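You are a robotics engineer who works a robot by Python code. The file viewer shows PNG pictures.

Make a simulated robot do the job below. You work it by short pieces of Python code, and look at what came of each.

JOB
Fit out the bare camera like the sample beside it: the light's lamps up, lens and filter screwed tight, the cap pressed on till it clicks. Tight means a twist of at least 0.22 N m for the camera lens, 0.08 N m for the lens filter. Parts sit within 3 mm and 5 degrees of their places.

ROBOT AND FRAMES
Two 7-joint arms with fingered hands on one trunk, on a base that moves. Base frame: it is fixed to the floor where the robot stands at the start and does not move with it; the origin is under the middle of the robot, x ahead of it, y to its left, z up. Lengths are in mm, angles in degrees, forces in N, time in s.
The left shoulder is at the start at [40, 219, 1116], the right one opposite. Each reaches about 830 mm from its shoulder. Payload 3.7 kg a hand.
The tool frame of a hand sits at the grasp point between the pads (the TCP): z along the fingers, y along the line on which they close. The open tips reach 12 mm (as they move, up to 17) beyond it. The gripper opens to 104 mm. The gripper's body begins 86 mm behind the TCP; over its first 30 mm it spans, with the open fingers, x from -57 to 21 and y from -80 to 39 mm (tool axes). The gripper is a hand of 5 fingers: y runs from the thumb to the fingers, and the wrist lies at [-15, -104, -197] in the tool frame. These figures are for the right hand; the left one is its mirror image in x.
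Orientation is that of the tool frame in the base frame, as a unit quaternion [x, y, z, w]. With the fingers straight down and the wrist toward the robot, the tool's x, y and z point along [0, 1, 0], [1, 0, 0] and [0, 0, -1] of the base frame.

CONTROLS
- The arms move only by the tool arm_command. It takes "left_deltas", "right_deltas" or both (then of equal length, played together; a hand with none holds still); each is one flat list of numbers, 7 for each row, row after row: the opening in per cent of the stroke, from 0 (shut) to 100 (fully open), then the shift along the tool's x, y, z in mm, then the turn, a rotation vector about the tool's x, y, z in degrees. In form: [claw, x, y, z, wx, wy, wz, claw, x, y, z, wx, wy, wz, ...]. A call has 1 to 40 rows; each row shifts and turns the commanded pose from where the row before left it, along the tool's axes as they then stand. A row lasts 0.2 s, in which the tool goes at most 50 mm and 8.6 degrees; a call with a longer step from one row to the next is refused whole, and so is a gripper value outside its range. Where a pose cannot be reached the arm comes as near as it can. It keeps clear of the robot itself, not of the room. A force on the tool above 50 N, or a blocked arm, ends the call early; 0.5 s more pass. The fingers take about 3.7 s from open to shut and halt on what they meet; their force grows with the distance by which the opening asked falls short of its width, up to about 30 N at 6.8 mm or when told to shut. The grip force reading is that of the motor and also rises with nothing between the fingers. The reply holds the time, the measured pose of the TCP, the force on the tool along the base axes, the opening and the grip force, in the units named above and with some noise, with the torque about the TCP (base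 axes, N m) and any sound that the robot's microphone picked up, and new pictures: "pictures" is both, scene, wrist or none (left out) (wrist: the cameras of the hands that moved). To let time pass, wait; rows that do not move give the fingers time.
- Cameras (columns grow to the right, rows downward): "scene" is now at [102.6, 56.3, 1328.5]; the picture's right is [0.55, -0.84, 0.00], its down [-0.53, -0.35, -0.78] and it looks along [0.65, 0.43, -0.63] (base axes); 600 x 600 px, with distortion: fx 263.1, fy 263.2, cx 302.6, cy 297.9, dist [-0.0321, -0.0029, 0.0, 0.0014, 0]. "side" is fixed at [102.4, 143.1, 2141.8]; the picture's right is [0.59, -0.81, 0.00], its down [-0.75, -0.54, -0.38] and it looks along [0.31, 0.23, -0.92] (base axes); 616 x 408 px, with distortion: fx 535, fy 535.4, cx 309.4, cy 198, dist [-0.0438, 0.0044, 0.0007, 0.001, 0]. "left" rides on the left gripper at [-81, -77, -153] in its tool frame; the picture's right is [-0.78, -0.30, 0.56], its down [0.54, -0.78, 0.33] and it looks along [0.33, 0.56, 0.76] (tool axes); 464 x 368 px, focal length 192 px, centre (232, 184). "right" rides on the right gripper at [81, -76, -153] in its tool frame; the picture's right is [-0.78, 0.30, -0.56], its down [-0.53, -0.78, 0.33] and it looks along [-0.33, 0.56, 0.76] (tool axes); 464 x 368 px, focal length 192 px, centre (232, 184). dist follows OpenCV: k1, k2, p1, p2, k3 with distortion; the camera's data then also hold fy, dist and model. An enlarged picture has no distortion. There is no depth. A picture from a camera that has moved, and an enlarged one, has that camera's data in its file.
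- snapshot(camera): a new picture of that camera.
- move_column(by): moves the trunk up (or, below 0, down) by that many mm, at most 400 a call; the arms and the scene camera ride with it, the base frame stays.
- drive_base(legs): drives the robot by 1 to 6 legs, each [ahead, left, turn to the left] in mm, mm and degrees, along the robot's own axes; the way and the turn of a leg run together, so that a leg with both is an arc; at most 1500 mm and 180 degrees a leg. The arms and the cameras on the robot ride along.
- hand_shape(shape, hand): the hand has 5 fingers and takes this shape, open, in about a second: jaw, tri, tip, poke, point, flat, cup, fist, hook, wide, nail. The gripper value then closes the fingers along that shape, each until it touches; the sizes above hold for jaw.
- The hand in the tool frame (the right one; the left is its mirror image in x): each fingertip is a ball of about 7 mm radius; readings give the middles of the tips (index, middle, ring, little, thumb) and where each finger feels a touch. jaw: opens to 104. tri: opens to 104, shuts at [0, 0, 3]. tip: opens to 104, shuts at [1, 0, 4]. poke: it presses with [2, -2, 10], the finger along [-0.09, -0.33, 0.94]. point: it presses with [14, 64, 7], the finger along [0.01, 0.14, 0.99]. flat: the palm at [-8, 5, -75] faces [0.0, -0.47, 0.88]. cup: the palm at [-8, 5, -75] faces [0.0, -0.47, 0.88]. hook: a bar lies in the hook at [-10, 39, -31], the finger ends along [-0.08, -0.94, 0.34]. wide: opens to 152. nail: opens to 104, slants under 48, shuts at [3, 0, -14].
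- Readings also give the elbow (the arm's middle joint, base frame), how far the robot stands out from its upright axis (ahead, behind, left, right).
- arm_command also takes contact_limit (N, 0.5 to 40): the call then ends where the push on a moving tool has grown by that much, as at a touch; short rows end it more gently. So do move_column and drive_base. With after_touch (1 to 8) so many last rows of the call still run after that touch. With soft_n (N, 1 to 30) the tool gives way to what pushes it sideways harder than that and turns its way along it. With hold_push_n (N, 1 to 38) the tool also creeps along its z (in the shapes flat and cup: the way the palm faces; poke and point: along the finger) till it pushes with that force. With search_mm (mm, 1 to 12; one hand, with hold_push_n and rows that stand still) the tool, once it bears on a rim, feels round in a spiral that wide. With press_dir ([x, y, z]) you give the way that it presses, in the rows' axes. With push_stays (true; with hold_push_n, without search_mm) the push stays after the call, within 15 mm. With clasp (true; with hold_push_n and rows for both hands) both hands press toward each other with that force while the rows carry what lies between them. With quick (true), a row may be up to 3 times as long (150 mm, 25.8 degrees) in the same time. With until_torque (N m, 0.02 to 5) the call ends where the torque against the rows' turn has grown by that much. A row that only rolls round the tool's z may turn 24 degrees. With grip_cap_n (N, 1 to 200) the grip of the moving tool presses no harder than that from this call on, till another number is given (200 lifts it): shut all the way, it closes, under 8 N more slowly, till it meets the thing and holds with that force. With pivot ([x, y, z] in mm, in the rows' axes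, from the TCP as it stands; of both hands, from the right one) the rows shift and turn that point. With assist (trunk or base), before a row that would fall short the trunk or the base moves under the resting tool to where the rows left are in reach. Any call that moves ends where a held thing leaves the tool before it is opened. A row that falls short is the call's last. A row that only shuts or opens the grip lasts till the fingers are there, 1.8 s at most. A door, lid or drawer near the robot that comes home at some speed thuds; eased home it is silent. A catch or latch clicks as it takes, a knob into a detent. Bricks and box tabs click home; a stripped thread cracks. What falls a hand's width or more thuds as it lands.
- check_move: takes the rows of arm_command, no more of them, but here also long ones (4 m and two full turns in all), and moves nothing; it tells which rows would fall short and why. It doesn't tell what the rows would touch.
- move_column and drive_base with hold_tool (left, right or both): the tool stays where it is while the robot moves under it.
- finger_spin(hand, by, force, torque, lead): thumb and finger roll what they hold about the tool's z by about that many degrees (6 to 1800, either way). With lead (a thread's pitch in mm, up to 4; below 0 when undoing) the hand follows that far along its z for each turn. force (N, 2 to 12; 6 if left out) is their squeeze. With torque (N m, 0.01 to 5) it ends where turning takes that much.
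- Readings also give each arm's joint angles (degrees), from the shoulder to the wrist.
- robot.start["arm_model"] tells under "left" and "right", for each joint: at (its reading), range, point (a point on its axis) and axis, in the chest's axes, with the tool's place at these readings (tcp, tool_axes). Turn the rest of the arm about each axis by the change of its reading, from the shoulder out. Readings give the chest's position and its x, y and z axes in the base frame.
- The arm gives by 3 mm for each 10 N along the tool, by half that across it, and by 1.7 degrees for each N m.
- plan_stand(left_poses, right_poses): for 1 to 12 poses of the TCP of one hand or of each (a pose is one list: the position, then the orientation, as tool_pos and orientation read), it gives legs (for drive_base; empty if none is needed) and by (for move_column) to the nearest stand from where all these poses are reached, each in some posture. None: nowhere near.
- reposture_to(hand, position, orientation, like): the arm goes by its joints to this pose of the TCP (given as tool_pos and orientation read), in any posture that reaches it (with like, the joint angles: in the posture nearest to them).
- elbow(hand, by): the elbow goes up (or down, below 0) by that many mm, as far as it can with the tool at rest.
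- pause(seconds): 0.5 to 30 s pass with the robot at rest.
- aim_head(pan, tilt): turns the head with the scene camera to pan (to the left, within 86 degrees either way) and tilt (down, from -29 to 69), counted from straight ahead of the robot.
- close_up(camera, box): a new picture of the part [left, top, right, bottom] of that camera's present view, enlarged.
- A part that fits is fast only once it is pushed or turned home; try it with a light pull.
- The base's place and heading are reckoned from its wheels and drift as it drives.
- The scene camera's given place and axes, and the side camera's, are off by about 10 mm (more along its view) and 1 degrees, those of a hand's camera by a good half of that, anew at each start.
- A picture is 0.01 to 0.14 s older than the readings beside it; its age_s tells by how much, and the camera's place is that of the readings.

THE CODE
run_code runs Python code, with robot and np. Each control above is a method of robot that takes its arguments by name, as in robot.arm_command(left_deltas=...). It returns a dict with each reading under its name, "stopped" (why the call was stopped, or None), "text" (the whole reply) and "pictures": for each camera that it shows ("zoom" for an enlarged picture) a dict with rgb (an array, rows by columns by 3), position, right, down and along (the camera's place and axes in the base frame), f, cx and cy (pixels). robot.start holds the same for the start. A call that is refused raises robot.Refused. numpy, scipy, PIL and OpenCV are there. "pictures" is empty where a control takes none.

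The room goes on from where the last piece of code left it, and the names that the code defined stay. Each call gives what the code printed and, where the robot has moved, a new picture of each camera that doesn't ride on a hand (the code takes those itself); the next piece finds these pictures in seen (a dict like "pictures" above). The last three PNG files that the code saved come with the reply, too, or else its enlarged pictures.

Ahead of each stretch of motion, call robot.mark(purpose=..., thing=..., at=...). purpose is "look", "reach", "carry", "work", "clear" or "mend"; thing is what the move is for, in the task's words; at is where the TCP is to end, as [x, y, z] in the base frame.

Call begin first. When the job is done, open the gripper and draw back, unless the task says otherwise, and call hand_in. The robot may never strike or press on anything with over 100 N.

Request:
begin()

```text
The code runs in /workdir/runs/start0.
time: 0.0
left_tool_pos: [360.2, 405.9, 1209.7]
left_orientation: [0.707, 0.707, -0.002, 0.0]
left_contact_force: [-0.2, 0.1, -0.5]
left_torque: [-0.01, 0.02, -0.01]
left_grip_width: 103.5
left_grasp_force: 0.0
left_shape: jaw
left_fingertips: [[-6.4, 58.1, 3.0], [11.0, 59.5, 4.5], [28.1, 59.9, -0.1], [42.8, 57.2, -18.6], [-0.2, -59.1, 1.7]]
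left_joint angles: [16.2, 114.8, 22.3, 102.4, 112.5, -84.8, 20.6]
left_elbow: [16.9, 501.5, 1257.1]
right_tool_pos: [423.5, 49.0, 1153.2]
right_orientation: [0.708, 0.707, 0.0, 0.0]
right_contact_force: [0.0, 0.3, -0.6]
right_torque: [0.01, -0.04, -0.01]
right_grip_width: 103.9
right_grasp_force: 0.1
right_shape: jaw
right_fingertips: [[5.8, 57.5, 2.5], [-11.3, 59.0, 3.5], [-28.3, 58.7, -0.4], [-42.6, 56.9, -19.1], [-0.7, -58.4, 1.3]]
right_joint angles: [117.3, 8.9, -74.9, 94.9, -98.6, 104.1, -96.3]
right_elbow: [315.8, -249.8, 1262.3]
trunk travel left (down, up): [-353.0, 118.0]
robot x, y, heading: [-0.9, -1.1, 0.1]
stands out: [500.0, 373.0, 580.0, 307.0]
chest position: [0.5, 1.8, 1114.5]
chest axes: [[1.0, 0.0, -0.0009], [0.0, 1.0, -0.002], [0.0009, 0.002, 1.0]]
head pan, tilt: [33.3, 38.9]
at 0 s; pictures: scene, side
```

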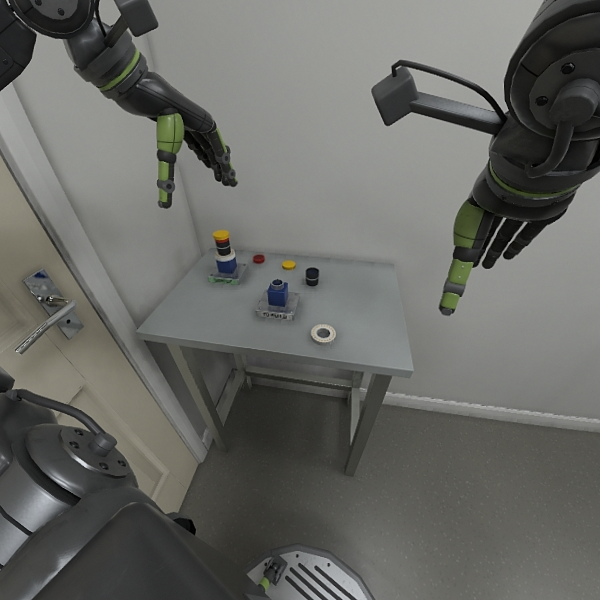

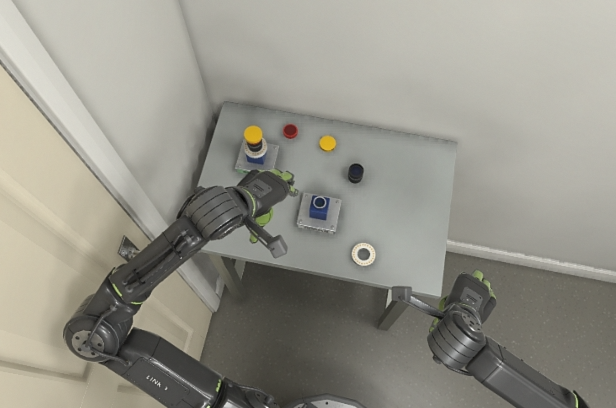

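```python
from PIL import Image
import json
def save(p,name,scale=1):
    im=Image.fromarray(np.asarray(p['rgb']).astype(np.uint8))
    if scale!=1: im=im.resize((int(im.width*scale),int(im.height*scale)),Image.LANCZOS)
    im.save(name)
def meta(p): return {k:(np.round(v,4).tolist() if not isinstance(v,str) else v) for k,v in p.items() if k!='rgb'}
print(robot.start.keys())
for k,p in robot.start['pictures'].items(): print(k,meta(p))
print(robot.start['arm_model'])
r=robot.close_up(camera='scene',box=[195,215,345,365]); z1=r['pictures']['zoom']; print(r['text'],meta(z1),z1['rgb'].shape); save(z1,'z1.png')
r=robot.close_up(camera='side',box=[225,110,395,280]); z2=r['pictures']['zoom']; print(meta(z2),z2['rgb'].shape); save(z2,'z2.png')
r=robot.close_up(camera='scene',box=[195,220,265,290]); z3=r['pictures']['zoom']; print(meta(z3),z3['rgb'].shape); save(z3,'z3.png')
```

```text
dict_keys(['stopped', 'text', 'time', 'left_tool_pos', 'left_orientation', 'left_contact_force', 'left_torque', 'left_grip_width', 'left_grasp_force', 'left_shape', 'left_fingertips', 'left_joint angles', 'left_elbow', 'right_tool_pos', 'right_orientation', 'right_contact_force', 'right_torque', 'right_grip_width', 'right_grasp_force', 'right_shape', 'right_fingertips', 'right_joint angles', 'right_elbow', 'trunk travel left (down, up)', 'robot x, y, heading', 'stands out', 'chest position', 'chest axes', 'head pan, tilt', 'pictures', 'arm_model'])
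scene {'position': [102.6, 56.3, 1328.5], 'right': [0.5494, -0.8356, 0.0012], 'down': [-0.5254, -0.3466, -0.7771], 'along': [0.6497, 0.4263, -0.6294], 'f': 263.1, 'cx': 302.6, 'cy': 297.9, 'fy': 263.2, 'dist': [-0.0321, -0.0029, 0.0, 0.0014, 0.0], 'model': 'radial', 'age_s': 0.045}
right {'position': [348.2, 128.9, 1306.6], 'right': [0.2977, -0.7752, 0.5572], 'down': [-0.7765, -0.5361, -0.3311], 'along': [0.5554, -0.3341, -0.7615], 'f': 192.5, 'cx': 232.0, 'cy': 184.0, 'age_s': 0.034}
left {'position': [282.8, 325.6, 1362.2], 'right': [-0.2964, -0.7774, -0.5548], 'down': [-0.7778, 0.5335, -0.332], 'along': [0.5542, 0.3332, -0.7628], 'f': 192.5, 'cx': 232.0, 'cy': 184.0, 'age_s': 0.033}
side {'position': [102.4, 143.1, 2141.8], 'right': [0.5884, -0.8086, 0.0], 'down': [-0.747, -0.5435, -0.3829], 'along': [0.3096, 0.2253, -0.9238], 'f': 535.0, 'cx': 309.4, 'cy': 198.0, 'fy': 535.4, 'dist': [-0.0438, 0.0044, 0.0007, 0.001, 0.0], 'model': 'radial', 'age_s': 0.122}
{'left': {'at': [16.17, 114.77, 22.31, 102.39, 112.46, -84.82, 20.56], 'range': [[-66.0, 170.0], [-23.0, 147.0], [-147.0, 147.0], [2.0, 144.0], [-164.0, 164.0], [-115.0, 115.0], [-172.0, 172.0]], 'point': [[39.0, 148.3, 0.9], [39.0, 216.9, 1.1], [27.9, 303.2, 39.5], [17.7, 501.4, 141.0], [93.7, 485.5, 197.2], [252.7, 415.6, 294.5], [285.8, 415.7, 250.6]], 'axis': [[0.0, -1.0, -0.002], [0.9602, -0.0006, 0.2794], [0.1171, -0.9072, -0.4041], [0.5992, 0.389, -0.6998], [-0.7987, 0.3512, -0.4887], [-0.2804, -0.9357, -0.2142], [-0.6024, -0.0023, 0.7982]], 'slides': [False, False, False, False, False, False, False], 'tcp': [357.3, 401.2, 97.3], 'tool_axes': [[0.0001, 1.0, 0.0029], [1.0, -0.0001, 0.0007], [0.0007, 0.0029, -1.0]]}, 'right': {'at': [117.35, 8.93, -74.93, 94.88, -98.62, 104.1, -96.32], 'range': [[-66.0, 170.0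], [-23.0, 147.0], [-147.0, 147.0], [2.0, 144.0], [-164.0, 164.0], [-115.0, 115.0], [-172.0, 172.0]], 'point': [[39.0, -152.9, 0.3], [39.0, -221.4, 0.2], [122.5, -236.3, 43.4], [317.5, -251.9, 150.3], [329.3, -163.1, 184.4], [317.1, 28.6, 236.6], [350.2, 28.8, 192.7]], 'axis': [[0.0, -1.0, -0.002], [0.4602, 0.0018, -0.8878], [0.8771, -0.1562, 0.4543], [-0.4802, -0.2585, 0.8382], [-0.0612, 0.9631, 0.2619], [-0.7932, 0.1124, -0.5985], [0.6026, 0.0025, -0.7981]], 'slides': [False, False, False, False, False, False, False], 'tcp': [421.7, 44.3, 39.5], 'tool_axes': [[0.0003, 1.0, 0.0033], [1.0, -0.0003, 0.0009], [0.0009, 0.0033, -1.0]]}}
3.96 times; it has an f, cx and cy of its own {'position': [102.6, 56.3, 1328.5], 'right': [0.5494, -0.8356, 0.0012], 'down': [-0.5254, -0.3466, -0.7771], 'along': [0.6497, 0.4263, -0.6294], 'f': 1043.1, 'cx': 431.2, 'cy': 331.7, 'age_s': 0.045} (600, 600, 3)
{'position': [102.4, 143.1, 2141.8], 'right': [0.5884, -0.8086, 0.0], 'down': [-0.747, -0.5435, -0.3829], 'along': [0.3096, 0.2253, -0.9238], 'f': 1290.2, 'cx': 306.6, 'cy': 212.7, 'age_s': 0.122} (411, 616, 3)
{'position': [102.6, 56.3, 1328.5], 'right': [0.5494, -0.8356, 0.0012], 'down': [-0.5254, -0.3466, -0.7771], 'along': [0.6497, 0.4263, -0.6294], 'f': 2220.4, 'cx': 917.4, 'cy': 665.2, 'age_s': 0.045} (600, 600, 3)
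at 0 s; pictures: z1.png, z2.png, z3.png
```

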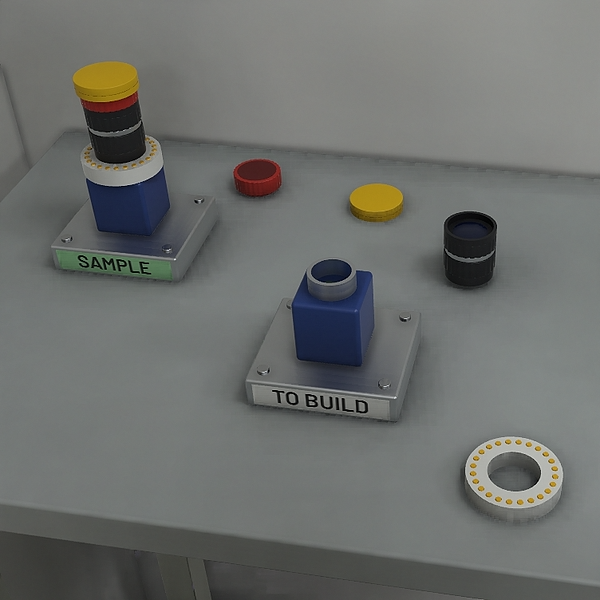

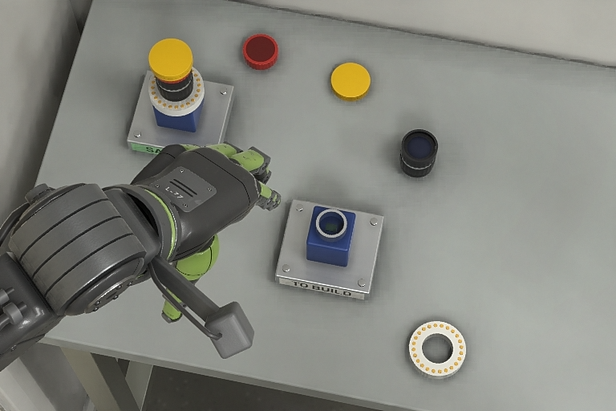

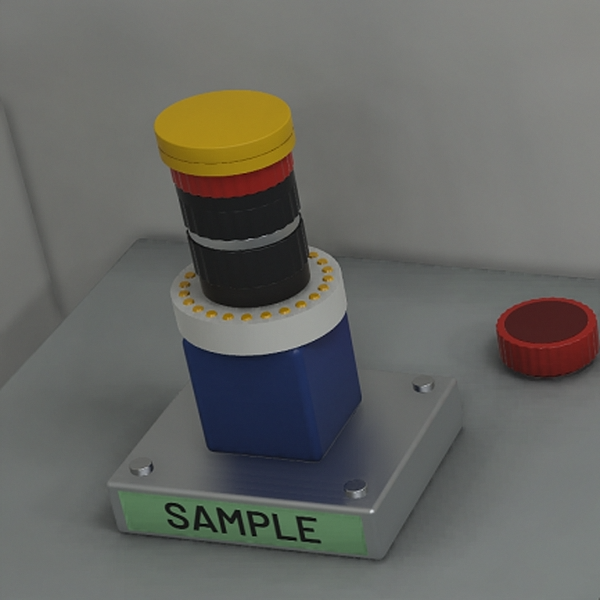

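```python
Z={}
def zoom(cam,c,h,key):
    if cam=='side': box=[c[0]-h*1.5,c[1]-h,c[0]+h*1.5,c[1]+h]
    else: box=[c[0]-h,c[1]-h,c[0]+h,c[1]+h]
    r=robot.close_up(camera=cam,box=[int(round(b)) for b in box]); p=r['pictures']['zoom']; Z[key]=p; print(key,r['text'],p['rgb'].shape,p['f'],p['cx'],p['cy']); return p
save(zoom('scene',(278,298),30,'sc_cam'),'a1.png',1.5)
save(zoom('scene',(287,270),40,'sc_parts'),'a2.png',1.5)
save(zoom('scene',(323,334),25,'sc_ring'),'a3.png',1.5)
```

```text
sc_cam 9.97 times; it has an f, cx and cy of its own (600, 600, 3) 2623.8 545.9 298.9
sc_parts 7.48 times; it has an f, cx and cy of its own (600, 600, 3) 1967.1 417.3 509.3
sc_ring 11.97 times; it has an f, cx and cy of its own (600, 600, 3) 3149.6 55.3 -133.3
at 0 s; pictures: a1.png, a2.png, a3.png
```

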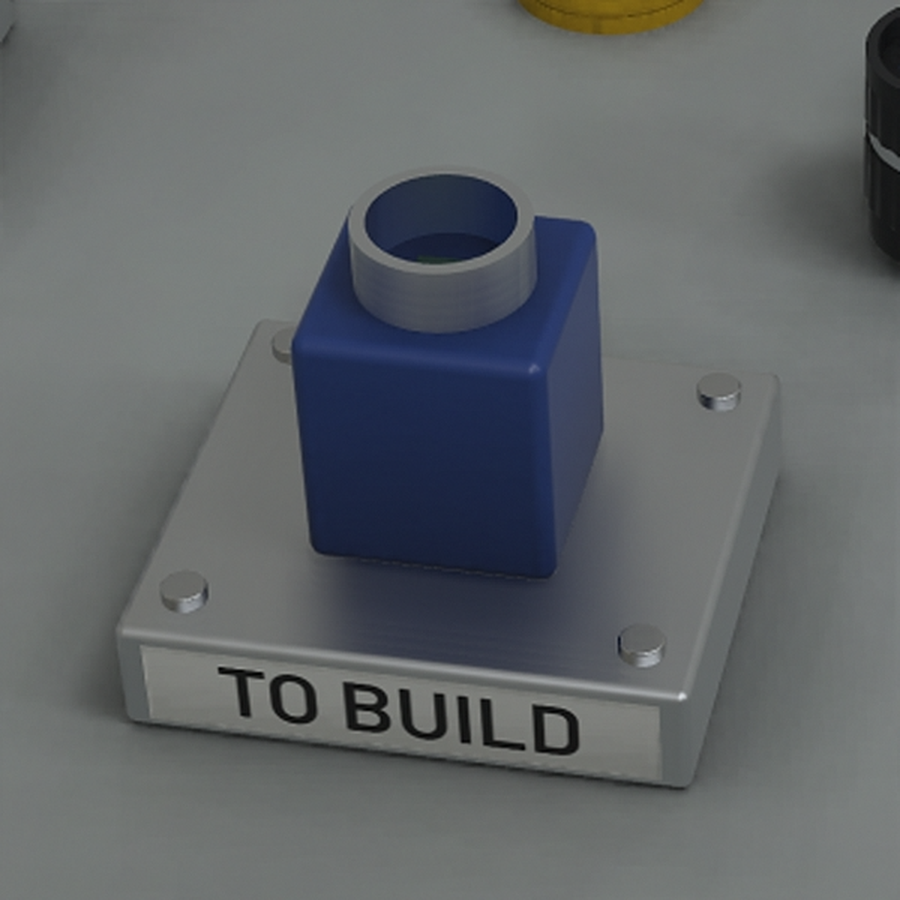

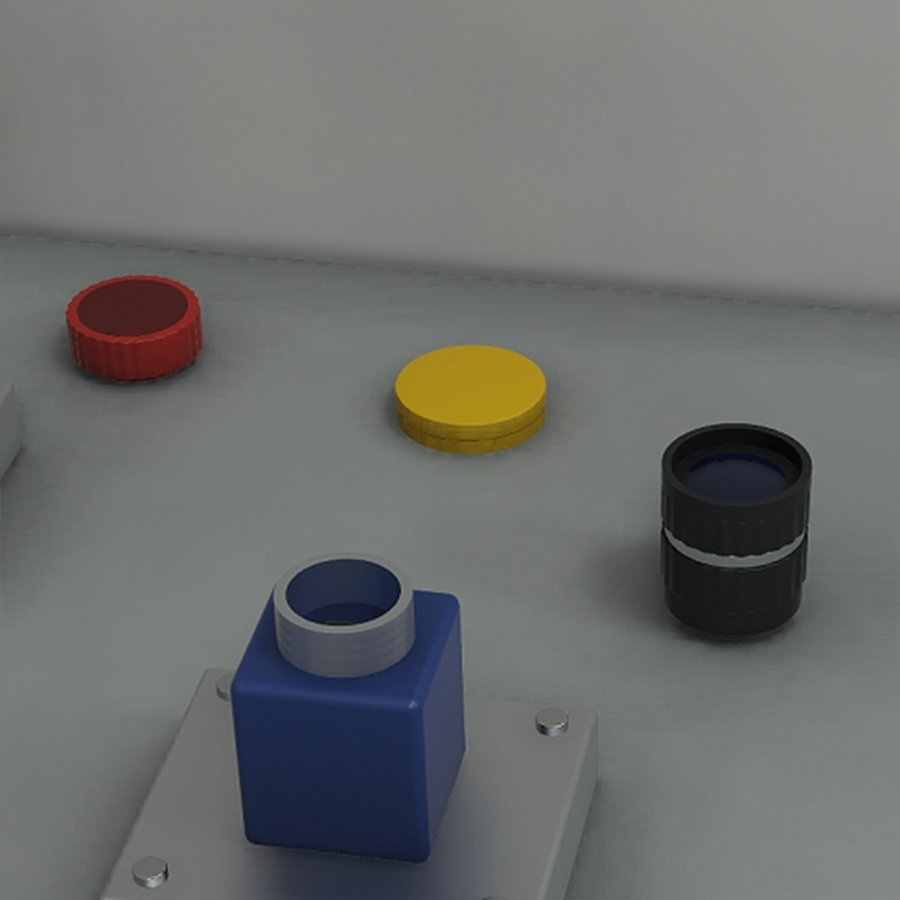

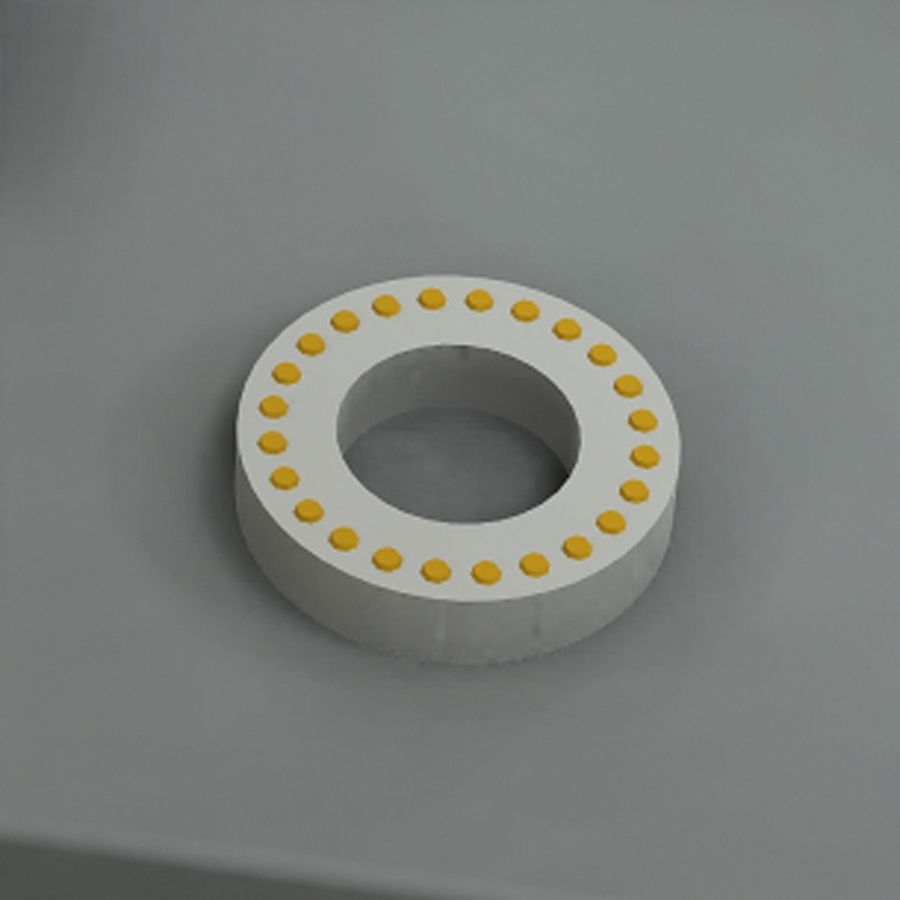

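```python
save(zoom('side',(320,212),26,'sd_cam'),'b1.png',1.5)
save(zoom('side',(322,152),36,'sd_parts'),'b2.png',1.5)
save(zoom('side',(363,255),22,'sd_ring'),'b3.png',1.5)
```

```text
sd_cam 7.89 times; it has an f, cx and cy of its own (411, 616, 3) 4219.8 224.3 94.7
sd_parts 5.70 times; it has an f, cx and cy of its own (411, 616, 3) 3047.0 236.0 467.3
sd_ring 9.32 times; it has an f, cx and cy of its own (411, 616, 3) 4985.0 -192.0 -325.8
at 0 s; pictures: b1.png, b2.png, b3.png
```

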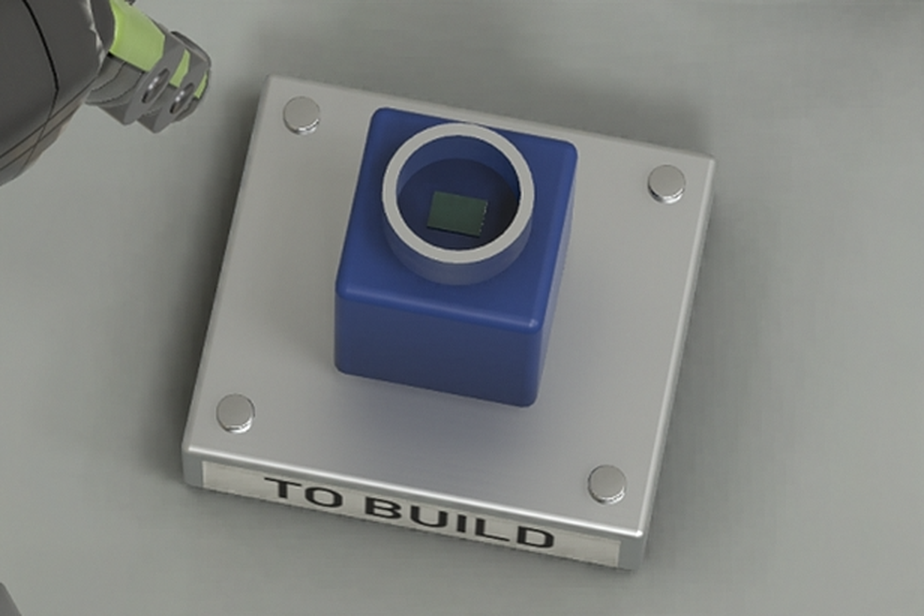

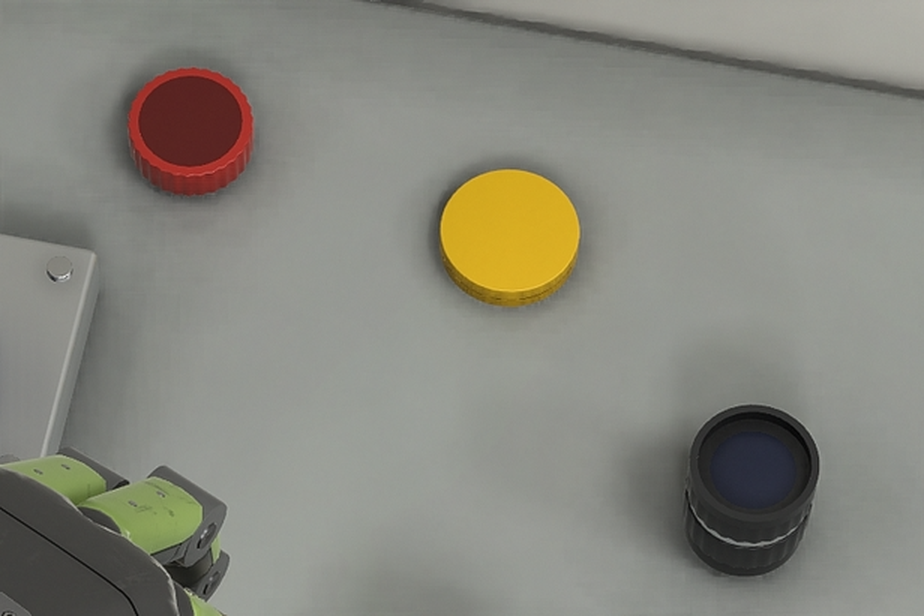

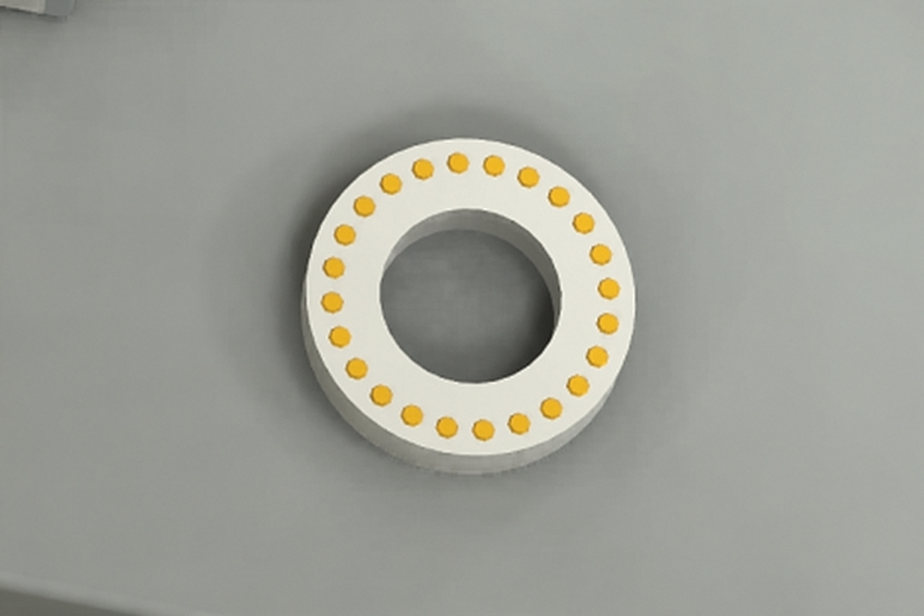

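```python
from scipy.spatial.transform import Rotation as Rot
from scipy.optimize import least_squares
import cv2
def ray(p,uv):
    d=np.array(p['along'])+np.array(p['right'])*(uv[0]-p['cx'])/p['f']+np.array(p['down'])*(uv[1]-p['cy'])/p['f']
    return np.array(p['position'],float),d/np.linalg.norm(d)
def tri(obs):
    A=np.zeros((3,3));b=np.zeros(3);rs=[ray(p,uv) for p,uv in obs]
    for o,d in rs:
        M=np.eye(3)-np.outer(d,d);A+=M;b+=M@o
    x=np.linalg.solve(A,b)
    return x,[np.linalg.norm(np.cross(x-o,d)) for o,d in rs]
def proj(p,X):
    d=np.asarray(X,float)-np.array(p['position']); z=d@np.array(p['along'])
    return np.stack([p['cx']+p['f']*(d@np.array(p['right']))/z,p['cy']+p['f']*(d@np.array(p['down']))/z],-1)
def onz(p,uv,z):
    o,d=ray(p,uv); return o+d*(z-o[2])/d[2]
s=lambda u,v:(u/1.5,v/1.5)
pts={'collar':[('sc_cam',s(442,219)),('sd_cam',s(458,193))],
'screwFL':[('sc_cam',s(183,586)),('sd_cam',s(236,411))],
'screwFR':[('sc_cam',s(642,640)),('sd_cam',s(607,483))],
'screwBR':[('sc_cam',s(719,386)),('sd_cam',s(667,182))],
'ring':[('sc_ring',s(459,432)),('sd_ring',s(470.5,295.5))],
'filter':[('sc_parts',s(133,308)),('sd_parts',s(190.5,121))],
'cap':[('sc_parts',s(471,385)),('sd_parts',s(510,230))],
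'lens':[('sc_parts',s(737,464)),('sd_parts',s(754,463))]}
for k,v in pts.items():
    x,e=tri([(Z[a],uv) for a,uv in v]); print(k,x.round(1),np.round(e,1))
for c in ['left','right']:
    p=robot.snapshot(camera=c)['pictures'][c]; Z['start_'+c]=p; save(p,c+'.png',2)
```

```text
collar [512.2 405.4 944.3] [4.3 4.3]
screwFL [463.7 427.4 887.6] [4. 4.]
screwFR [496.3 354.7 887.2] [3.9 3.9]
screwBR [559.6 383.  887.7] [4.3 4.3]
ring [487.1 253.6 873.6] [3.5 3.5]
filter [659.4 604.6 880.7] [6.2 6.2]
cap [689.4 502.5 873.7] [5.9 5.9]
lens [651.1 388.2 908.9] [5.2 5.2]
at 0 s; pictures: left.png, right.png
```

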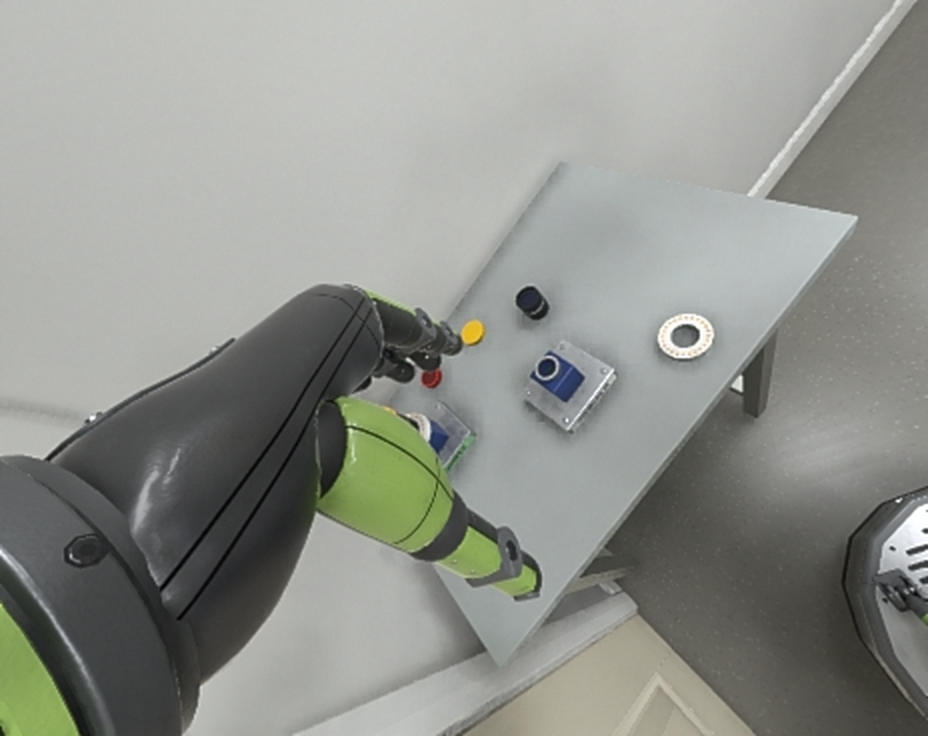

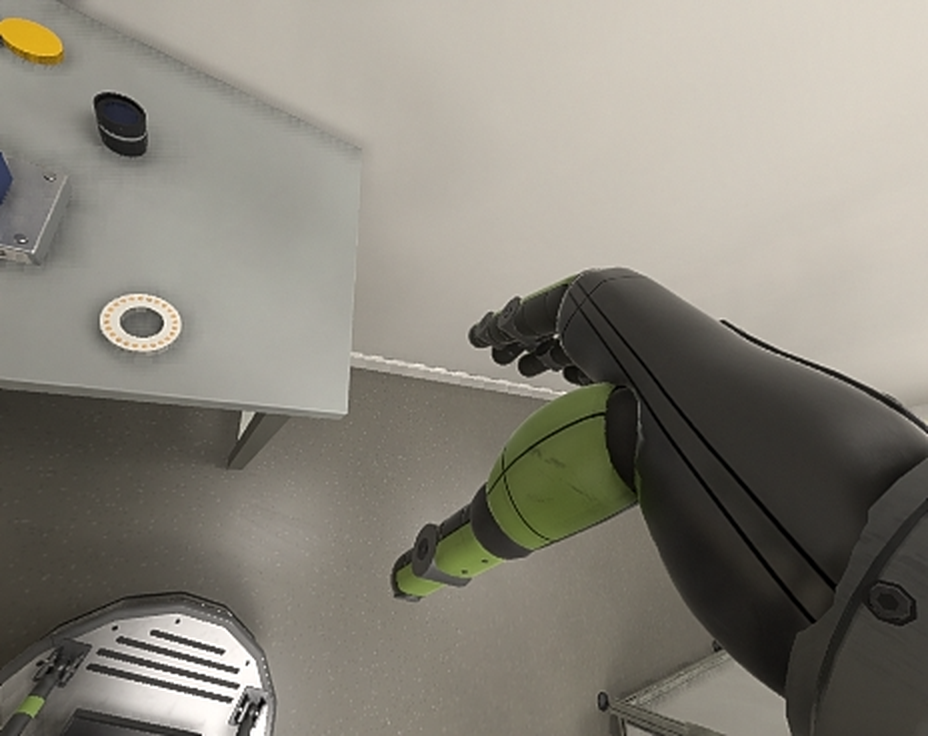

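```python
def zoom(cam,c,h,key):
    a={'side':1.5,'scene':1.0}.get(cam,464/368)
    W,H={'side':(616,408),'scene':(600,600)}.get(cam,(464,368))
    cx=min(max(c[0],h*a),W-h*a); cy=min(max(c[1],h),H-h)
    box=[cx-h*a,cy-h,cx+h*a,cy+h]
    r=robot.close_up(camera=cam,box=[int(round(b)) for b in box]); p=r['pictures']['zoom']; p['cam']=cam; Z[key]=p; print(key,r['text'][:12],p['rgb'].shape,p['f'],p['cx'],p['cy']); return p
save(zoom('left',(295,178),55,'l0'),'a1.png',2)
save(zoom('right',(50,130),50,'r0'),'a2.png',2)
save(zoom('right',(45,42),40,'r1'),'a3.png',2)
def und(p,uv):
    K=np.array([[p['f'],0,p['cx']],[0,p.get('fy',p['f']),p['cy']],[0,0,1]])
    if 'dist' not in p: return uv
    q=cv2.undistortPoints(np.array([[uv]],float),K,np.array(p['dist']))[0,0]
    return (q[0]*p['f']+p['cx'],q[1]*p['f']+p['cy'])
S=robot.start['pictures']
for uv in [(224,101),(457,141),(441,296)]: print(onz(S['side'],und(S['side'],uv),860).round())
for uv in [(137,331),(413,370),(396,263)]: print(onz(S['scene'],und(S['scene'],uv),860).round())
for uv in [(250,333),(428.5,108),(280,81)]: print(onz(Z['start_left'],uv,860).round())
```

```text
l0 3.35 times;  (368, 464, 3) 644.0 21.2 204.1
r0 3.68 times;  (368, 464, 3) 708.4 853.8 382.7
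r1 4.59 times;  (368, 464, 3) 884.3 1065.8 836.4
[629. 824. 860.]
[904. 230. 860.]
[512.  48. 860.]
[251. 645. 860.]
[512.  44. 860.]
[919. 212. 860.]
[247. 641. 860.]
[517.  44. 860.]
[905. 224. 860.]
at 0 s; pictures: a1.png, a2.png, a3.png
```

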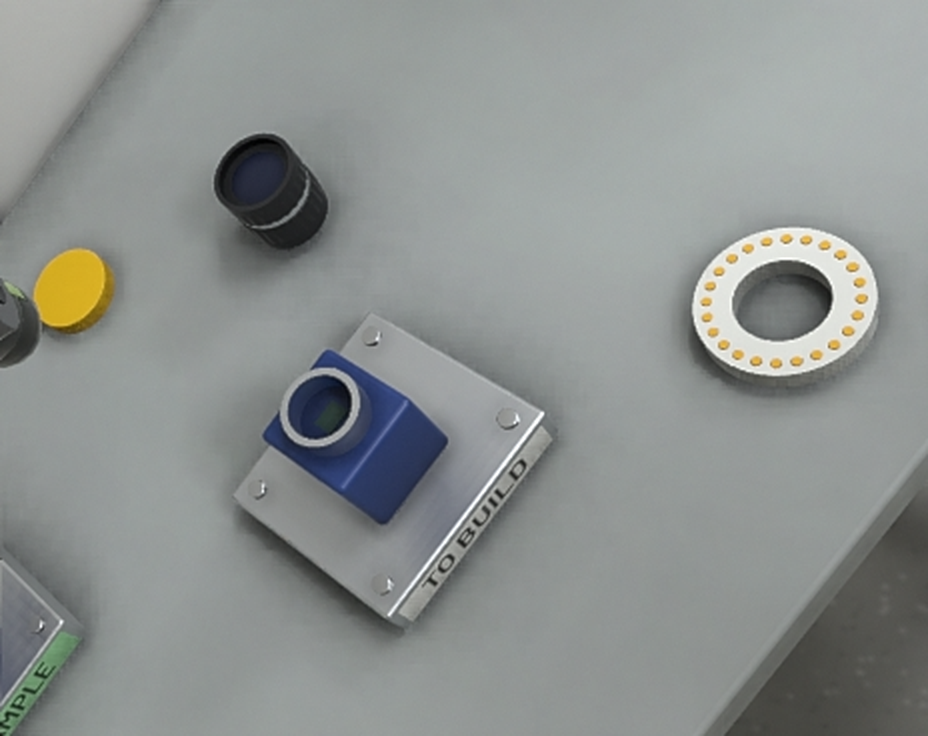

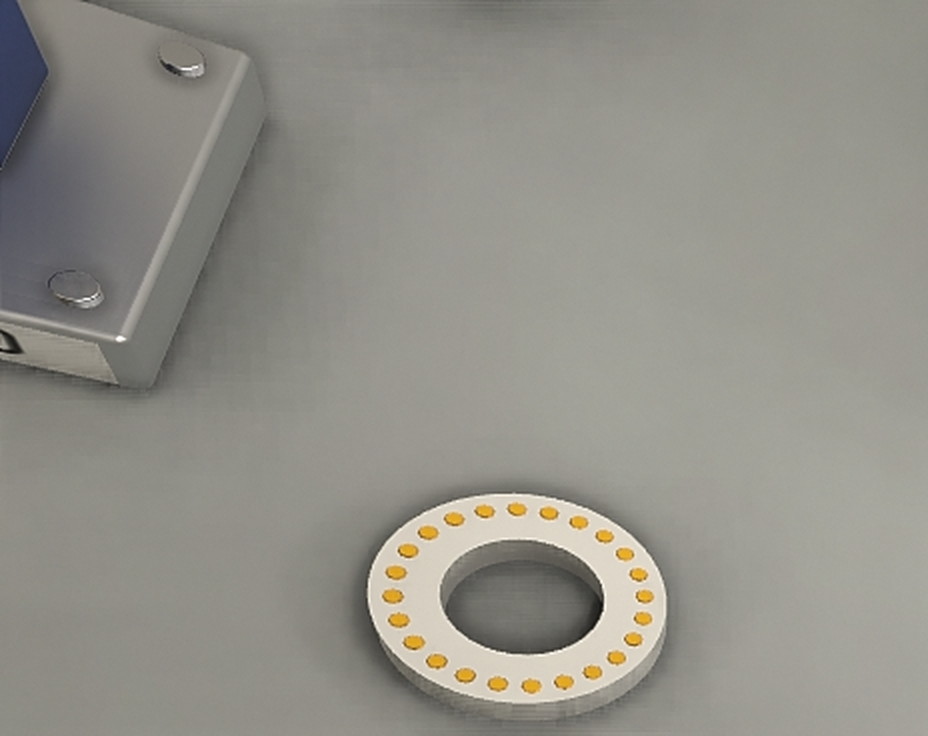

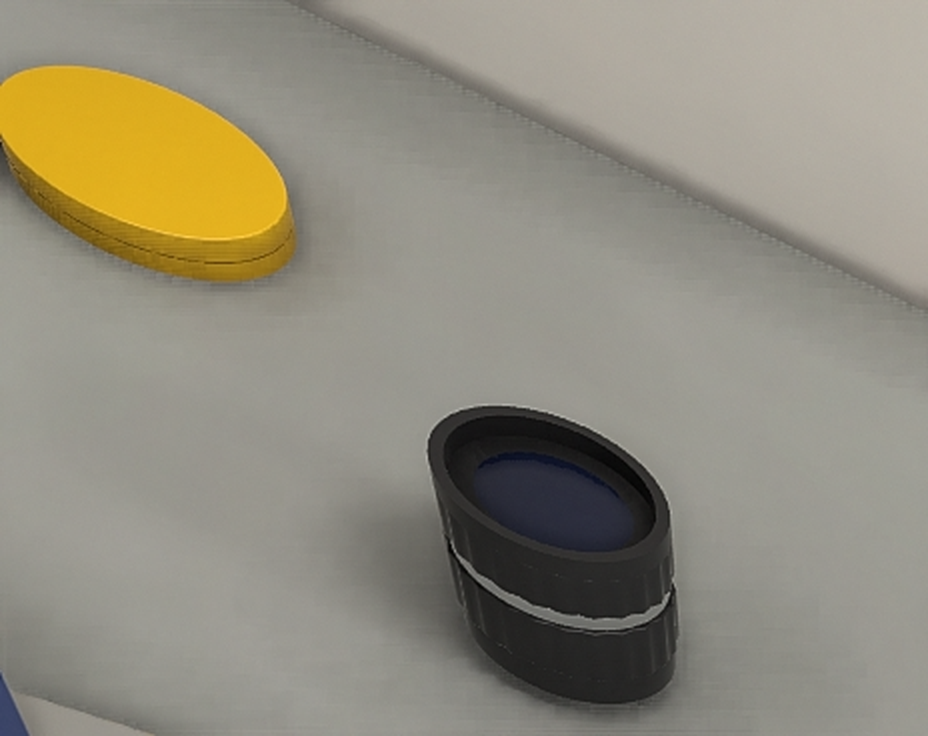

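```python
th=np.radians(24); N=np.array([np.cos(th),np.sin(th),0]); T=np.array([-np.sin(th),np.cos(th),0])
nt=lambda p:np.round([p@N,p@T,p[2]],0)
for uv in [(212,312),(200,360)]: print('floor side',nt(onz(S['side'],und(S['side'],uv),0)))
for uv in [(200,462),(180,510),(600,432),(390,404)]: print('floor scene',nt(onz(S['scene'],und(S['scene'],uv),0)))
x,e=tri([(S['scene'],und(S['scene'],(40,277))),(S['side'],und(S['side'],(125,243)))]); print('handle plate',nt(x),e)
def Rdown(yaw):
    a=np.radians(yaw); y=np.array([np.cos(a),np.sin(a),0]); z=np.array([0,0,-1.]); return np.column_stack([np.cross(y,z),y,z])
def pose(p,yaw): return list(map(float,p))+Rot.from_matrix(Rdown(yaw)).as_quat().tolist()
P=[pose([487,254,870],10),pose([512,405,940],20),pose([512,405,1060],20),pose([651,388,890],20),pose([689,502,868],24),pose([659,605,872],24),pose([659,605,1030],24)]
print(robot.plan_stand(left_poses=P)['text'])
print(robot.plan_stand(right_poses=P)['text'])
x,e=tri([(z3,(224,119)),(z2,(171,57))]); print('sample top',x,nt(x),e)
save(S['side'],'a1.png',2); save(S['scene'],'a2.png',1.6)
```

```text
floor side [457. 552.   0.]
floor side [268. 547.   0.]
floor scene [480. 545.   0.]
floor scene [294. 547.   0.]
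floor scene [  907. -1403.     0.]
floor scene [ 916. -337.    0.]
handle plate [ 408.  538. 1072.] [np.float64(3.6332865090381428), np.float64(3.6332865090381117)]
legs: [[150.0, 75.0, 0.0]]
by: 100.0
legs: [[-75.0, 225.0, 0.0], [0.0, 0.0, 90.0]]
by: 0.0
sample top [ 543.94862946  626.2925859  1006.41802922] [ 752.  351. 1006.] [np.float64(5.3547505080036455), np.float64(5.35475050800347)]
at 0 s; pictures: scene, side, a1.png, a2.png
```

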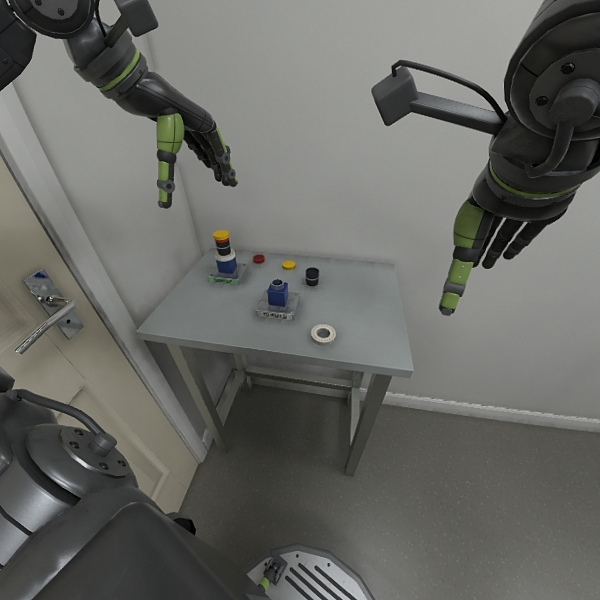

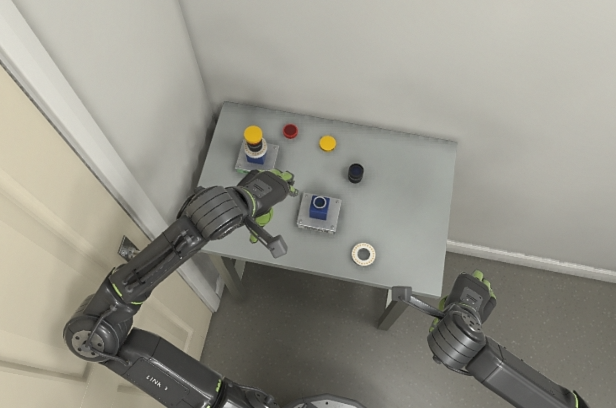

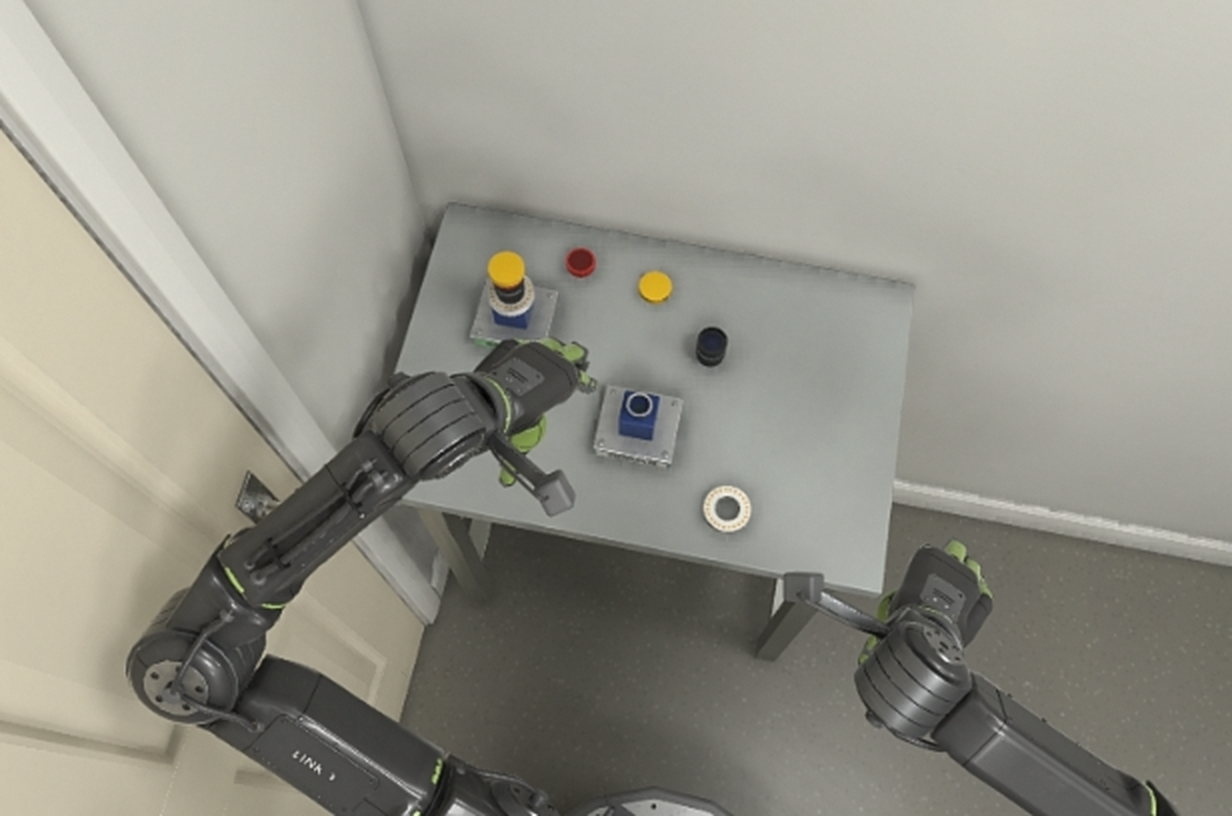

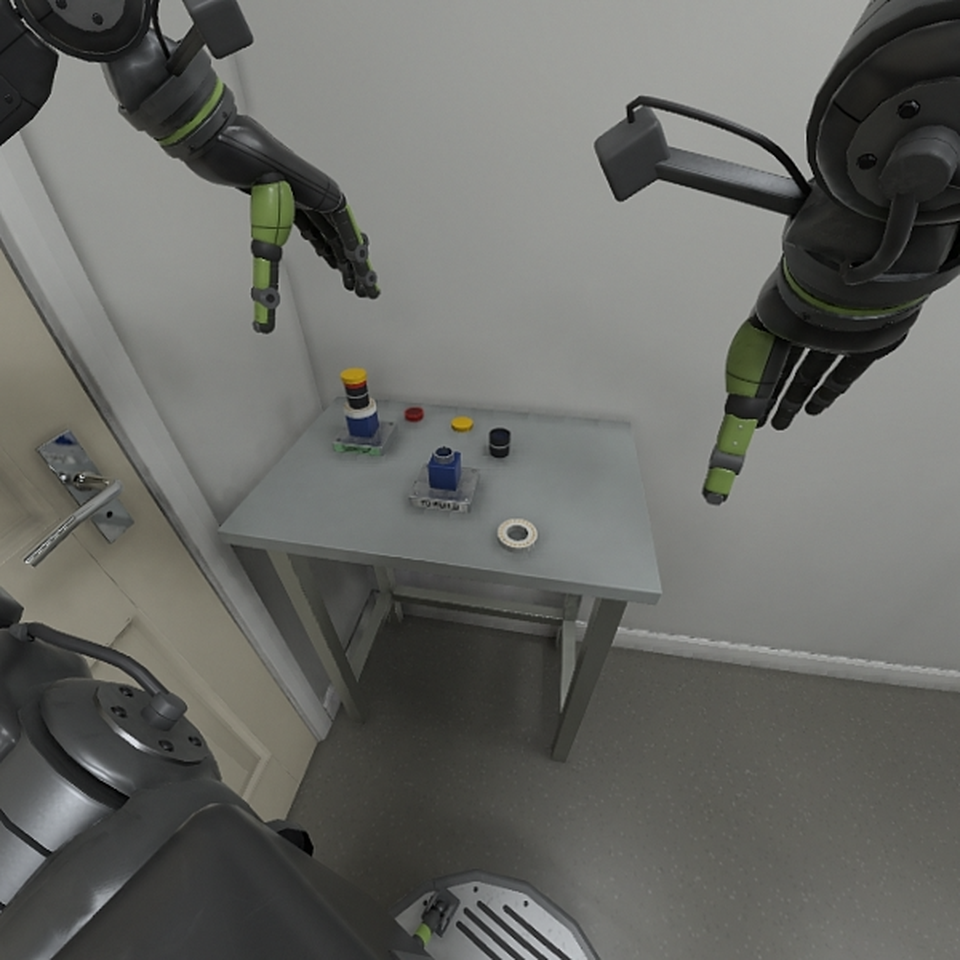

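```python
def show(r,h='left'):
    global last
    last=r
    print('t',r['time'],'stopped',r['stopped'])
    for k in ['tool_pos','orientation','contact_force','torque','grip_width','grasp_force','fingertips','joint angles','elbow']:
        print(' ',k,r.get(h+'_'+k))
    for k in r:
        if k not in robot.start and k not in('pictures',): print('  *',k,r[k])
    print('  elbow nt',nt(np.array(r['left_elbow'])),'base',r['robot x, y, heading'],'chest',r['chest position'])
robot.mark(purpose='reach',thing='ring light',at=[487,254,872])
r=robot.drive_base(legs=[[130,0,0]]); print(r['text'])
r=robot.hand_shape(shape='tri',hand='left'); show(r)
```

```text
time: 1.9
left_tool_pos: [489.8, 407.7, 1208.7]
left_orientation: [0.707, 0.707, -0.003, -0.001]
left_contact_force: [-0.7, 0.2, 0.1]
left_torque: [-0.02, 0.01, -0.01]
left_grip_width: 103.7
left_grasp_force: 0.0
left_shape: jaw
left_fingertips: [[-6.4, 58.1, 3.0], [11.0, 59.5, 4.5], [28.1, 59.9, -0.1], [42.8, 57.2, -18.6], [-0.2, -59.1, 1.7]]
left_joint angles: [16.1, 114.8, 22.3, 102.3, 112.5, -84.9, 20.5]
left_elbow: [149.1, 505.7, 1255.7]
right_tool_pos: [555.5, 49.7, 1152.2]
right_orientation: [0.707, 0.708, -0.002, 0.0]
right_contact_force: [0.3, 0.5, -0.3]
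right_torque: [0.01, 0.01, -0.03]
right_grip_width: 103.9
right_grasp_force: 0.2
right_shape: jaw
right_fingertips: [[5.8, 57.5, 2.5], [-11.3, 59.0, 3.5], [-28.3, 58.7, -0.4], [-42.6, 56.9, -19.1], [-0.7, -58.4, 1.3]]
right_joint angles: [117.3, 8.9, -75.0, 94.8, -98.6, 104.1, -96.4]
right_elbow: [448.0, -249.8, 1264.2]
trunk travel left (down, up): [-353.0, 118.0]
robot x, y, heading: [128.9, 0.1, -0.2]
stands out: [501.0, 372.0, 580.0, 307.0]
chest position: [132.0, 2.4, 1115.6]
chest axes: [[1.0, -0.0001, -0.0021], [0.0001, 1.0, -0.002], [0.0021, 0.002, 1.0]]
head pan, tilt: [33.3, 38.9]
t 2.8 stopped None
  tool_pos [488.0, 406.2, 1208.6]
  orientation [0.707, 0.707, -0.001, 0.0]
  contact_force [0.4, 0.5, 0.2]
  torque [0.0, -0.03, -0.01]
  grip_width 102.0
  grasp_force 0.0
  fingertips [[-8.7, 58.0, 4.0], [9.0, 59.3, 4.2], [24.3, -7.7, -50.8], [36.0, -8.4, -54.6], [-0.2, -59.1, 1.7]]
  joint angles [16.1, 114.8, 22.3, 102.3, 112.5, -84.8, 20.5]
  elbow [148.2, 504.2, 1255.1]
  elbow nt [ 340.  400. 1255.] base [128.7, 0.1, -0.2] chest [130.7, 3.6, 1115.7]
at 3 s; pictures: scene, side
```

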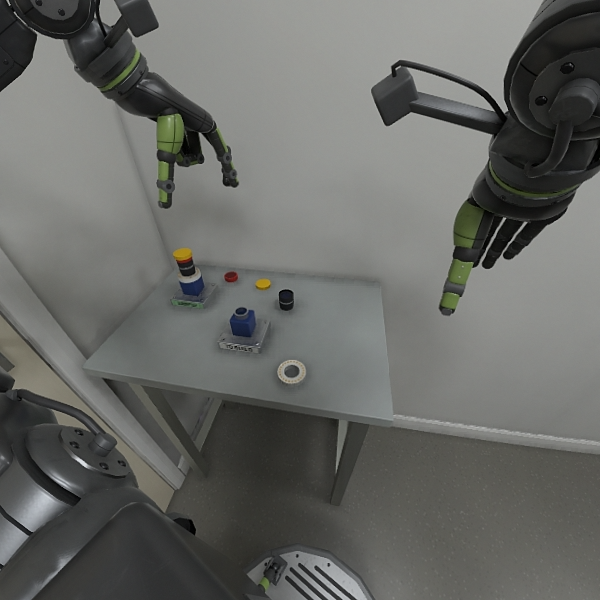

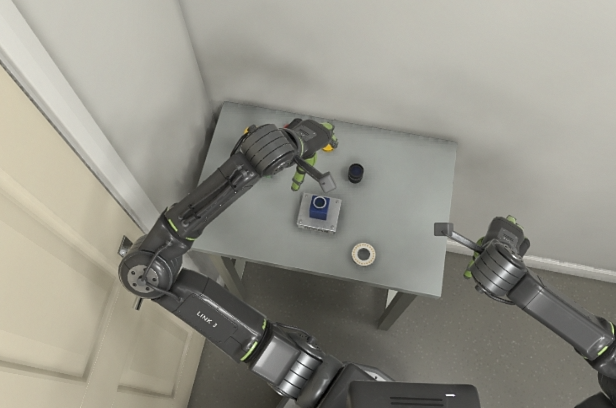

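```python
def projd(p,X):
    X=np.atleast_2d(X); d=X-np.array(p['position']); c=np.column_stack([d@np.array(p['right']),d@np.array(p['down']),d@np.array(p['along'])])
    K=np.array([[p['f'],0,p['cx']],[0,p.get('fy',p['f']),p['cy']],[0,0,1]])
    return cv2.projectPoints(c,np.zeros(3),np.zeros(3),K,np.array(p.get('dist',[0,0,0,0,0]),float))[0][:,0]
def look(cam,X,rad,key,base=None):
    b=base or robot.snapshot(camera=cam)['pictures'][cam]
    X=np.array(X,float); o=np.array([[1,0,0],[-1,0,0],[0,1,0],[0,-1,0],[.7,.7,0],[-.7,.7,0],[.7,-.7,0],[-.7,-.7,0],[0,0,1],[0,0,-1]])*rad
    uv=projd(b,X+o); lo,hi=uv.min(0),uv.max(0); c=(lo+hi)/2
    a={'side':1.5,'scene':1.0}.get(cam,464/368)
    W,H={'side':(616,408),'scene':(600,600)}.get(cam,(464,368))
    h=min(max((hi[1]-lo[1])/2,(hi[0]-lo[0])/2/a,15),H/2-1)
    cx=min(max(c[0],h*a),W-h*a); cy=min(max(c[1],h),H-h)
    r=robot.close_up(camera=cam,box=[int(round(v)) for v in [cx-h*a,cy-h,cx+h*a,cy+h]]); p=r['pictures']['zoom']; p['cam']=cam; Z[key]=p
    return p
def mosaic(ims,name,cols=3,w=560):
    ims=[i if isinstance(i,Image.Image) else Image.fromarray(np.asarray(i['rgb']).astype(np.uint8)) for i in ims]
    ims=[i.resize((w,int(i.height*w/i.width)),Image.LANCZOS) for i in ims]
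    rows=[ims[i:i+cols] for i in range(0,len(ims),cols)]
    M=Image.new('RGB',(w*min(cols,len(ims)),sum(max(i.height for i in r) for r in rows))); y=0
    for r in rows:
        for j,i in enumerate(r): M.paste(i,(j*w,y))
        y+=max(i.height for i in r)
    M.save(name)
G={'ring':[487,254,873],'collar':[512,405,944],'lens':[651,388,909],'cap':[689,502,874],'filter':[659,605,881],'scap':[544,626,1006]}
rr=robot.snapshot(camera='left'); print(rr.keys(), rr['text']); bl=rr['pictures']['left']; save(bl,'a1.png',2)
for i in range(3): print(meta(robot.snapshot(camera='left')['pictures']['left']))
ims=[]
for k in G:
    ims.append(look('left',G[k],50 if k=='ring' else 42,'L1_'+k,bl))
mosaic(ims,'a2.png')
ims=[]
for k in G:
    ims.append(look('scene',G[k],50 if k=='ring' else 45,'S1_'+k))
mosaic(ims,'a3.png')
print([Z['S1_'+k]['position'] for k in G])
```

```text
dict_keys(['stopped', 'text', 'taken', 'pictures']) taken
{'position': [412.9, 325.8, 1362.9], 'right': [-0.2976, -0.7774, -0.5541], 'down': [-0.7777, 0.534, -0.3317], 'along': [0.5538, 0.3323, -0.7634], 'f': 192.5, 'cx': 232.0, 'cy': 184.0, 'age_s': 0.044}
{'position': [412.9, 325.8, 1362.9], 'right': [-0.2976, -0.7774, -0.5541], 'down': [-0.7777, 0.534, -0.3317], 'along': [0.5538, 0.3323, -0.7634], 'f': 192.5, 'cx': 232.0, 'cy': 184.0, 'age_s': 0.044}
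{'position': [412.9, 325.8, 1362.9], 'right': [-0.2976, -0.7774, -0.5541], 'down': [-0.7777, 0.534, -0.3317], 'along': [0.5538, 0.3323, -0.7634], 'f': 192.5, 'cx': 232.0, 'cy': 184.0, 'age_s': 0.044}
[array([ 231.9,   56.5, 1328.5]), array([ 231.9,   56.5, 1328.5]), array([ 231.9,   56.5, 1328.5]), array([ 231.9,   56.5, 1328.5]), array([ 231.9,   56.5, 1328.5]), array([ 231.9,   56.5, 1328.5])]
at 3 s; pictures: a1.png, a2.png, a3.png
```

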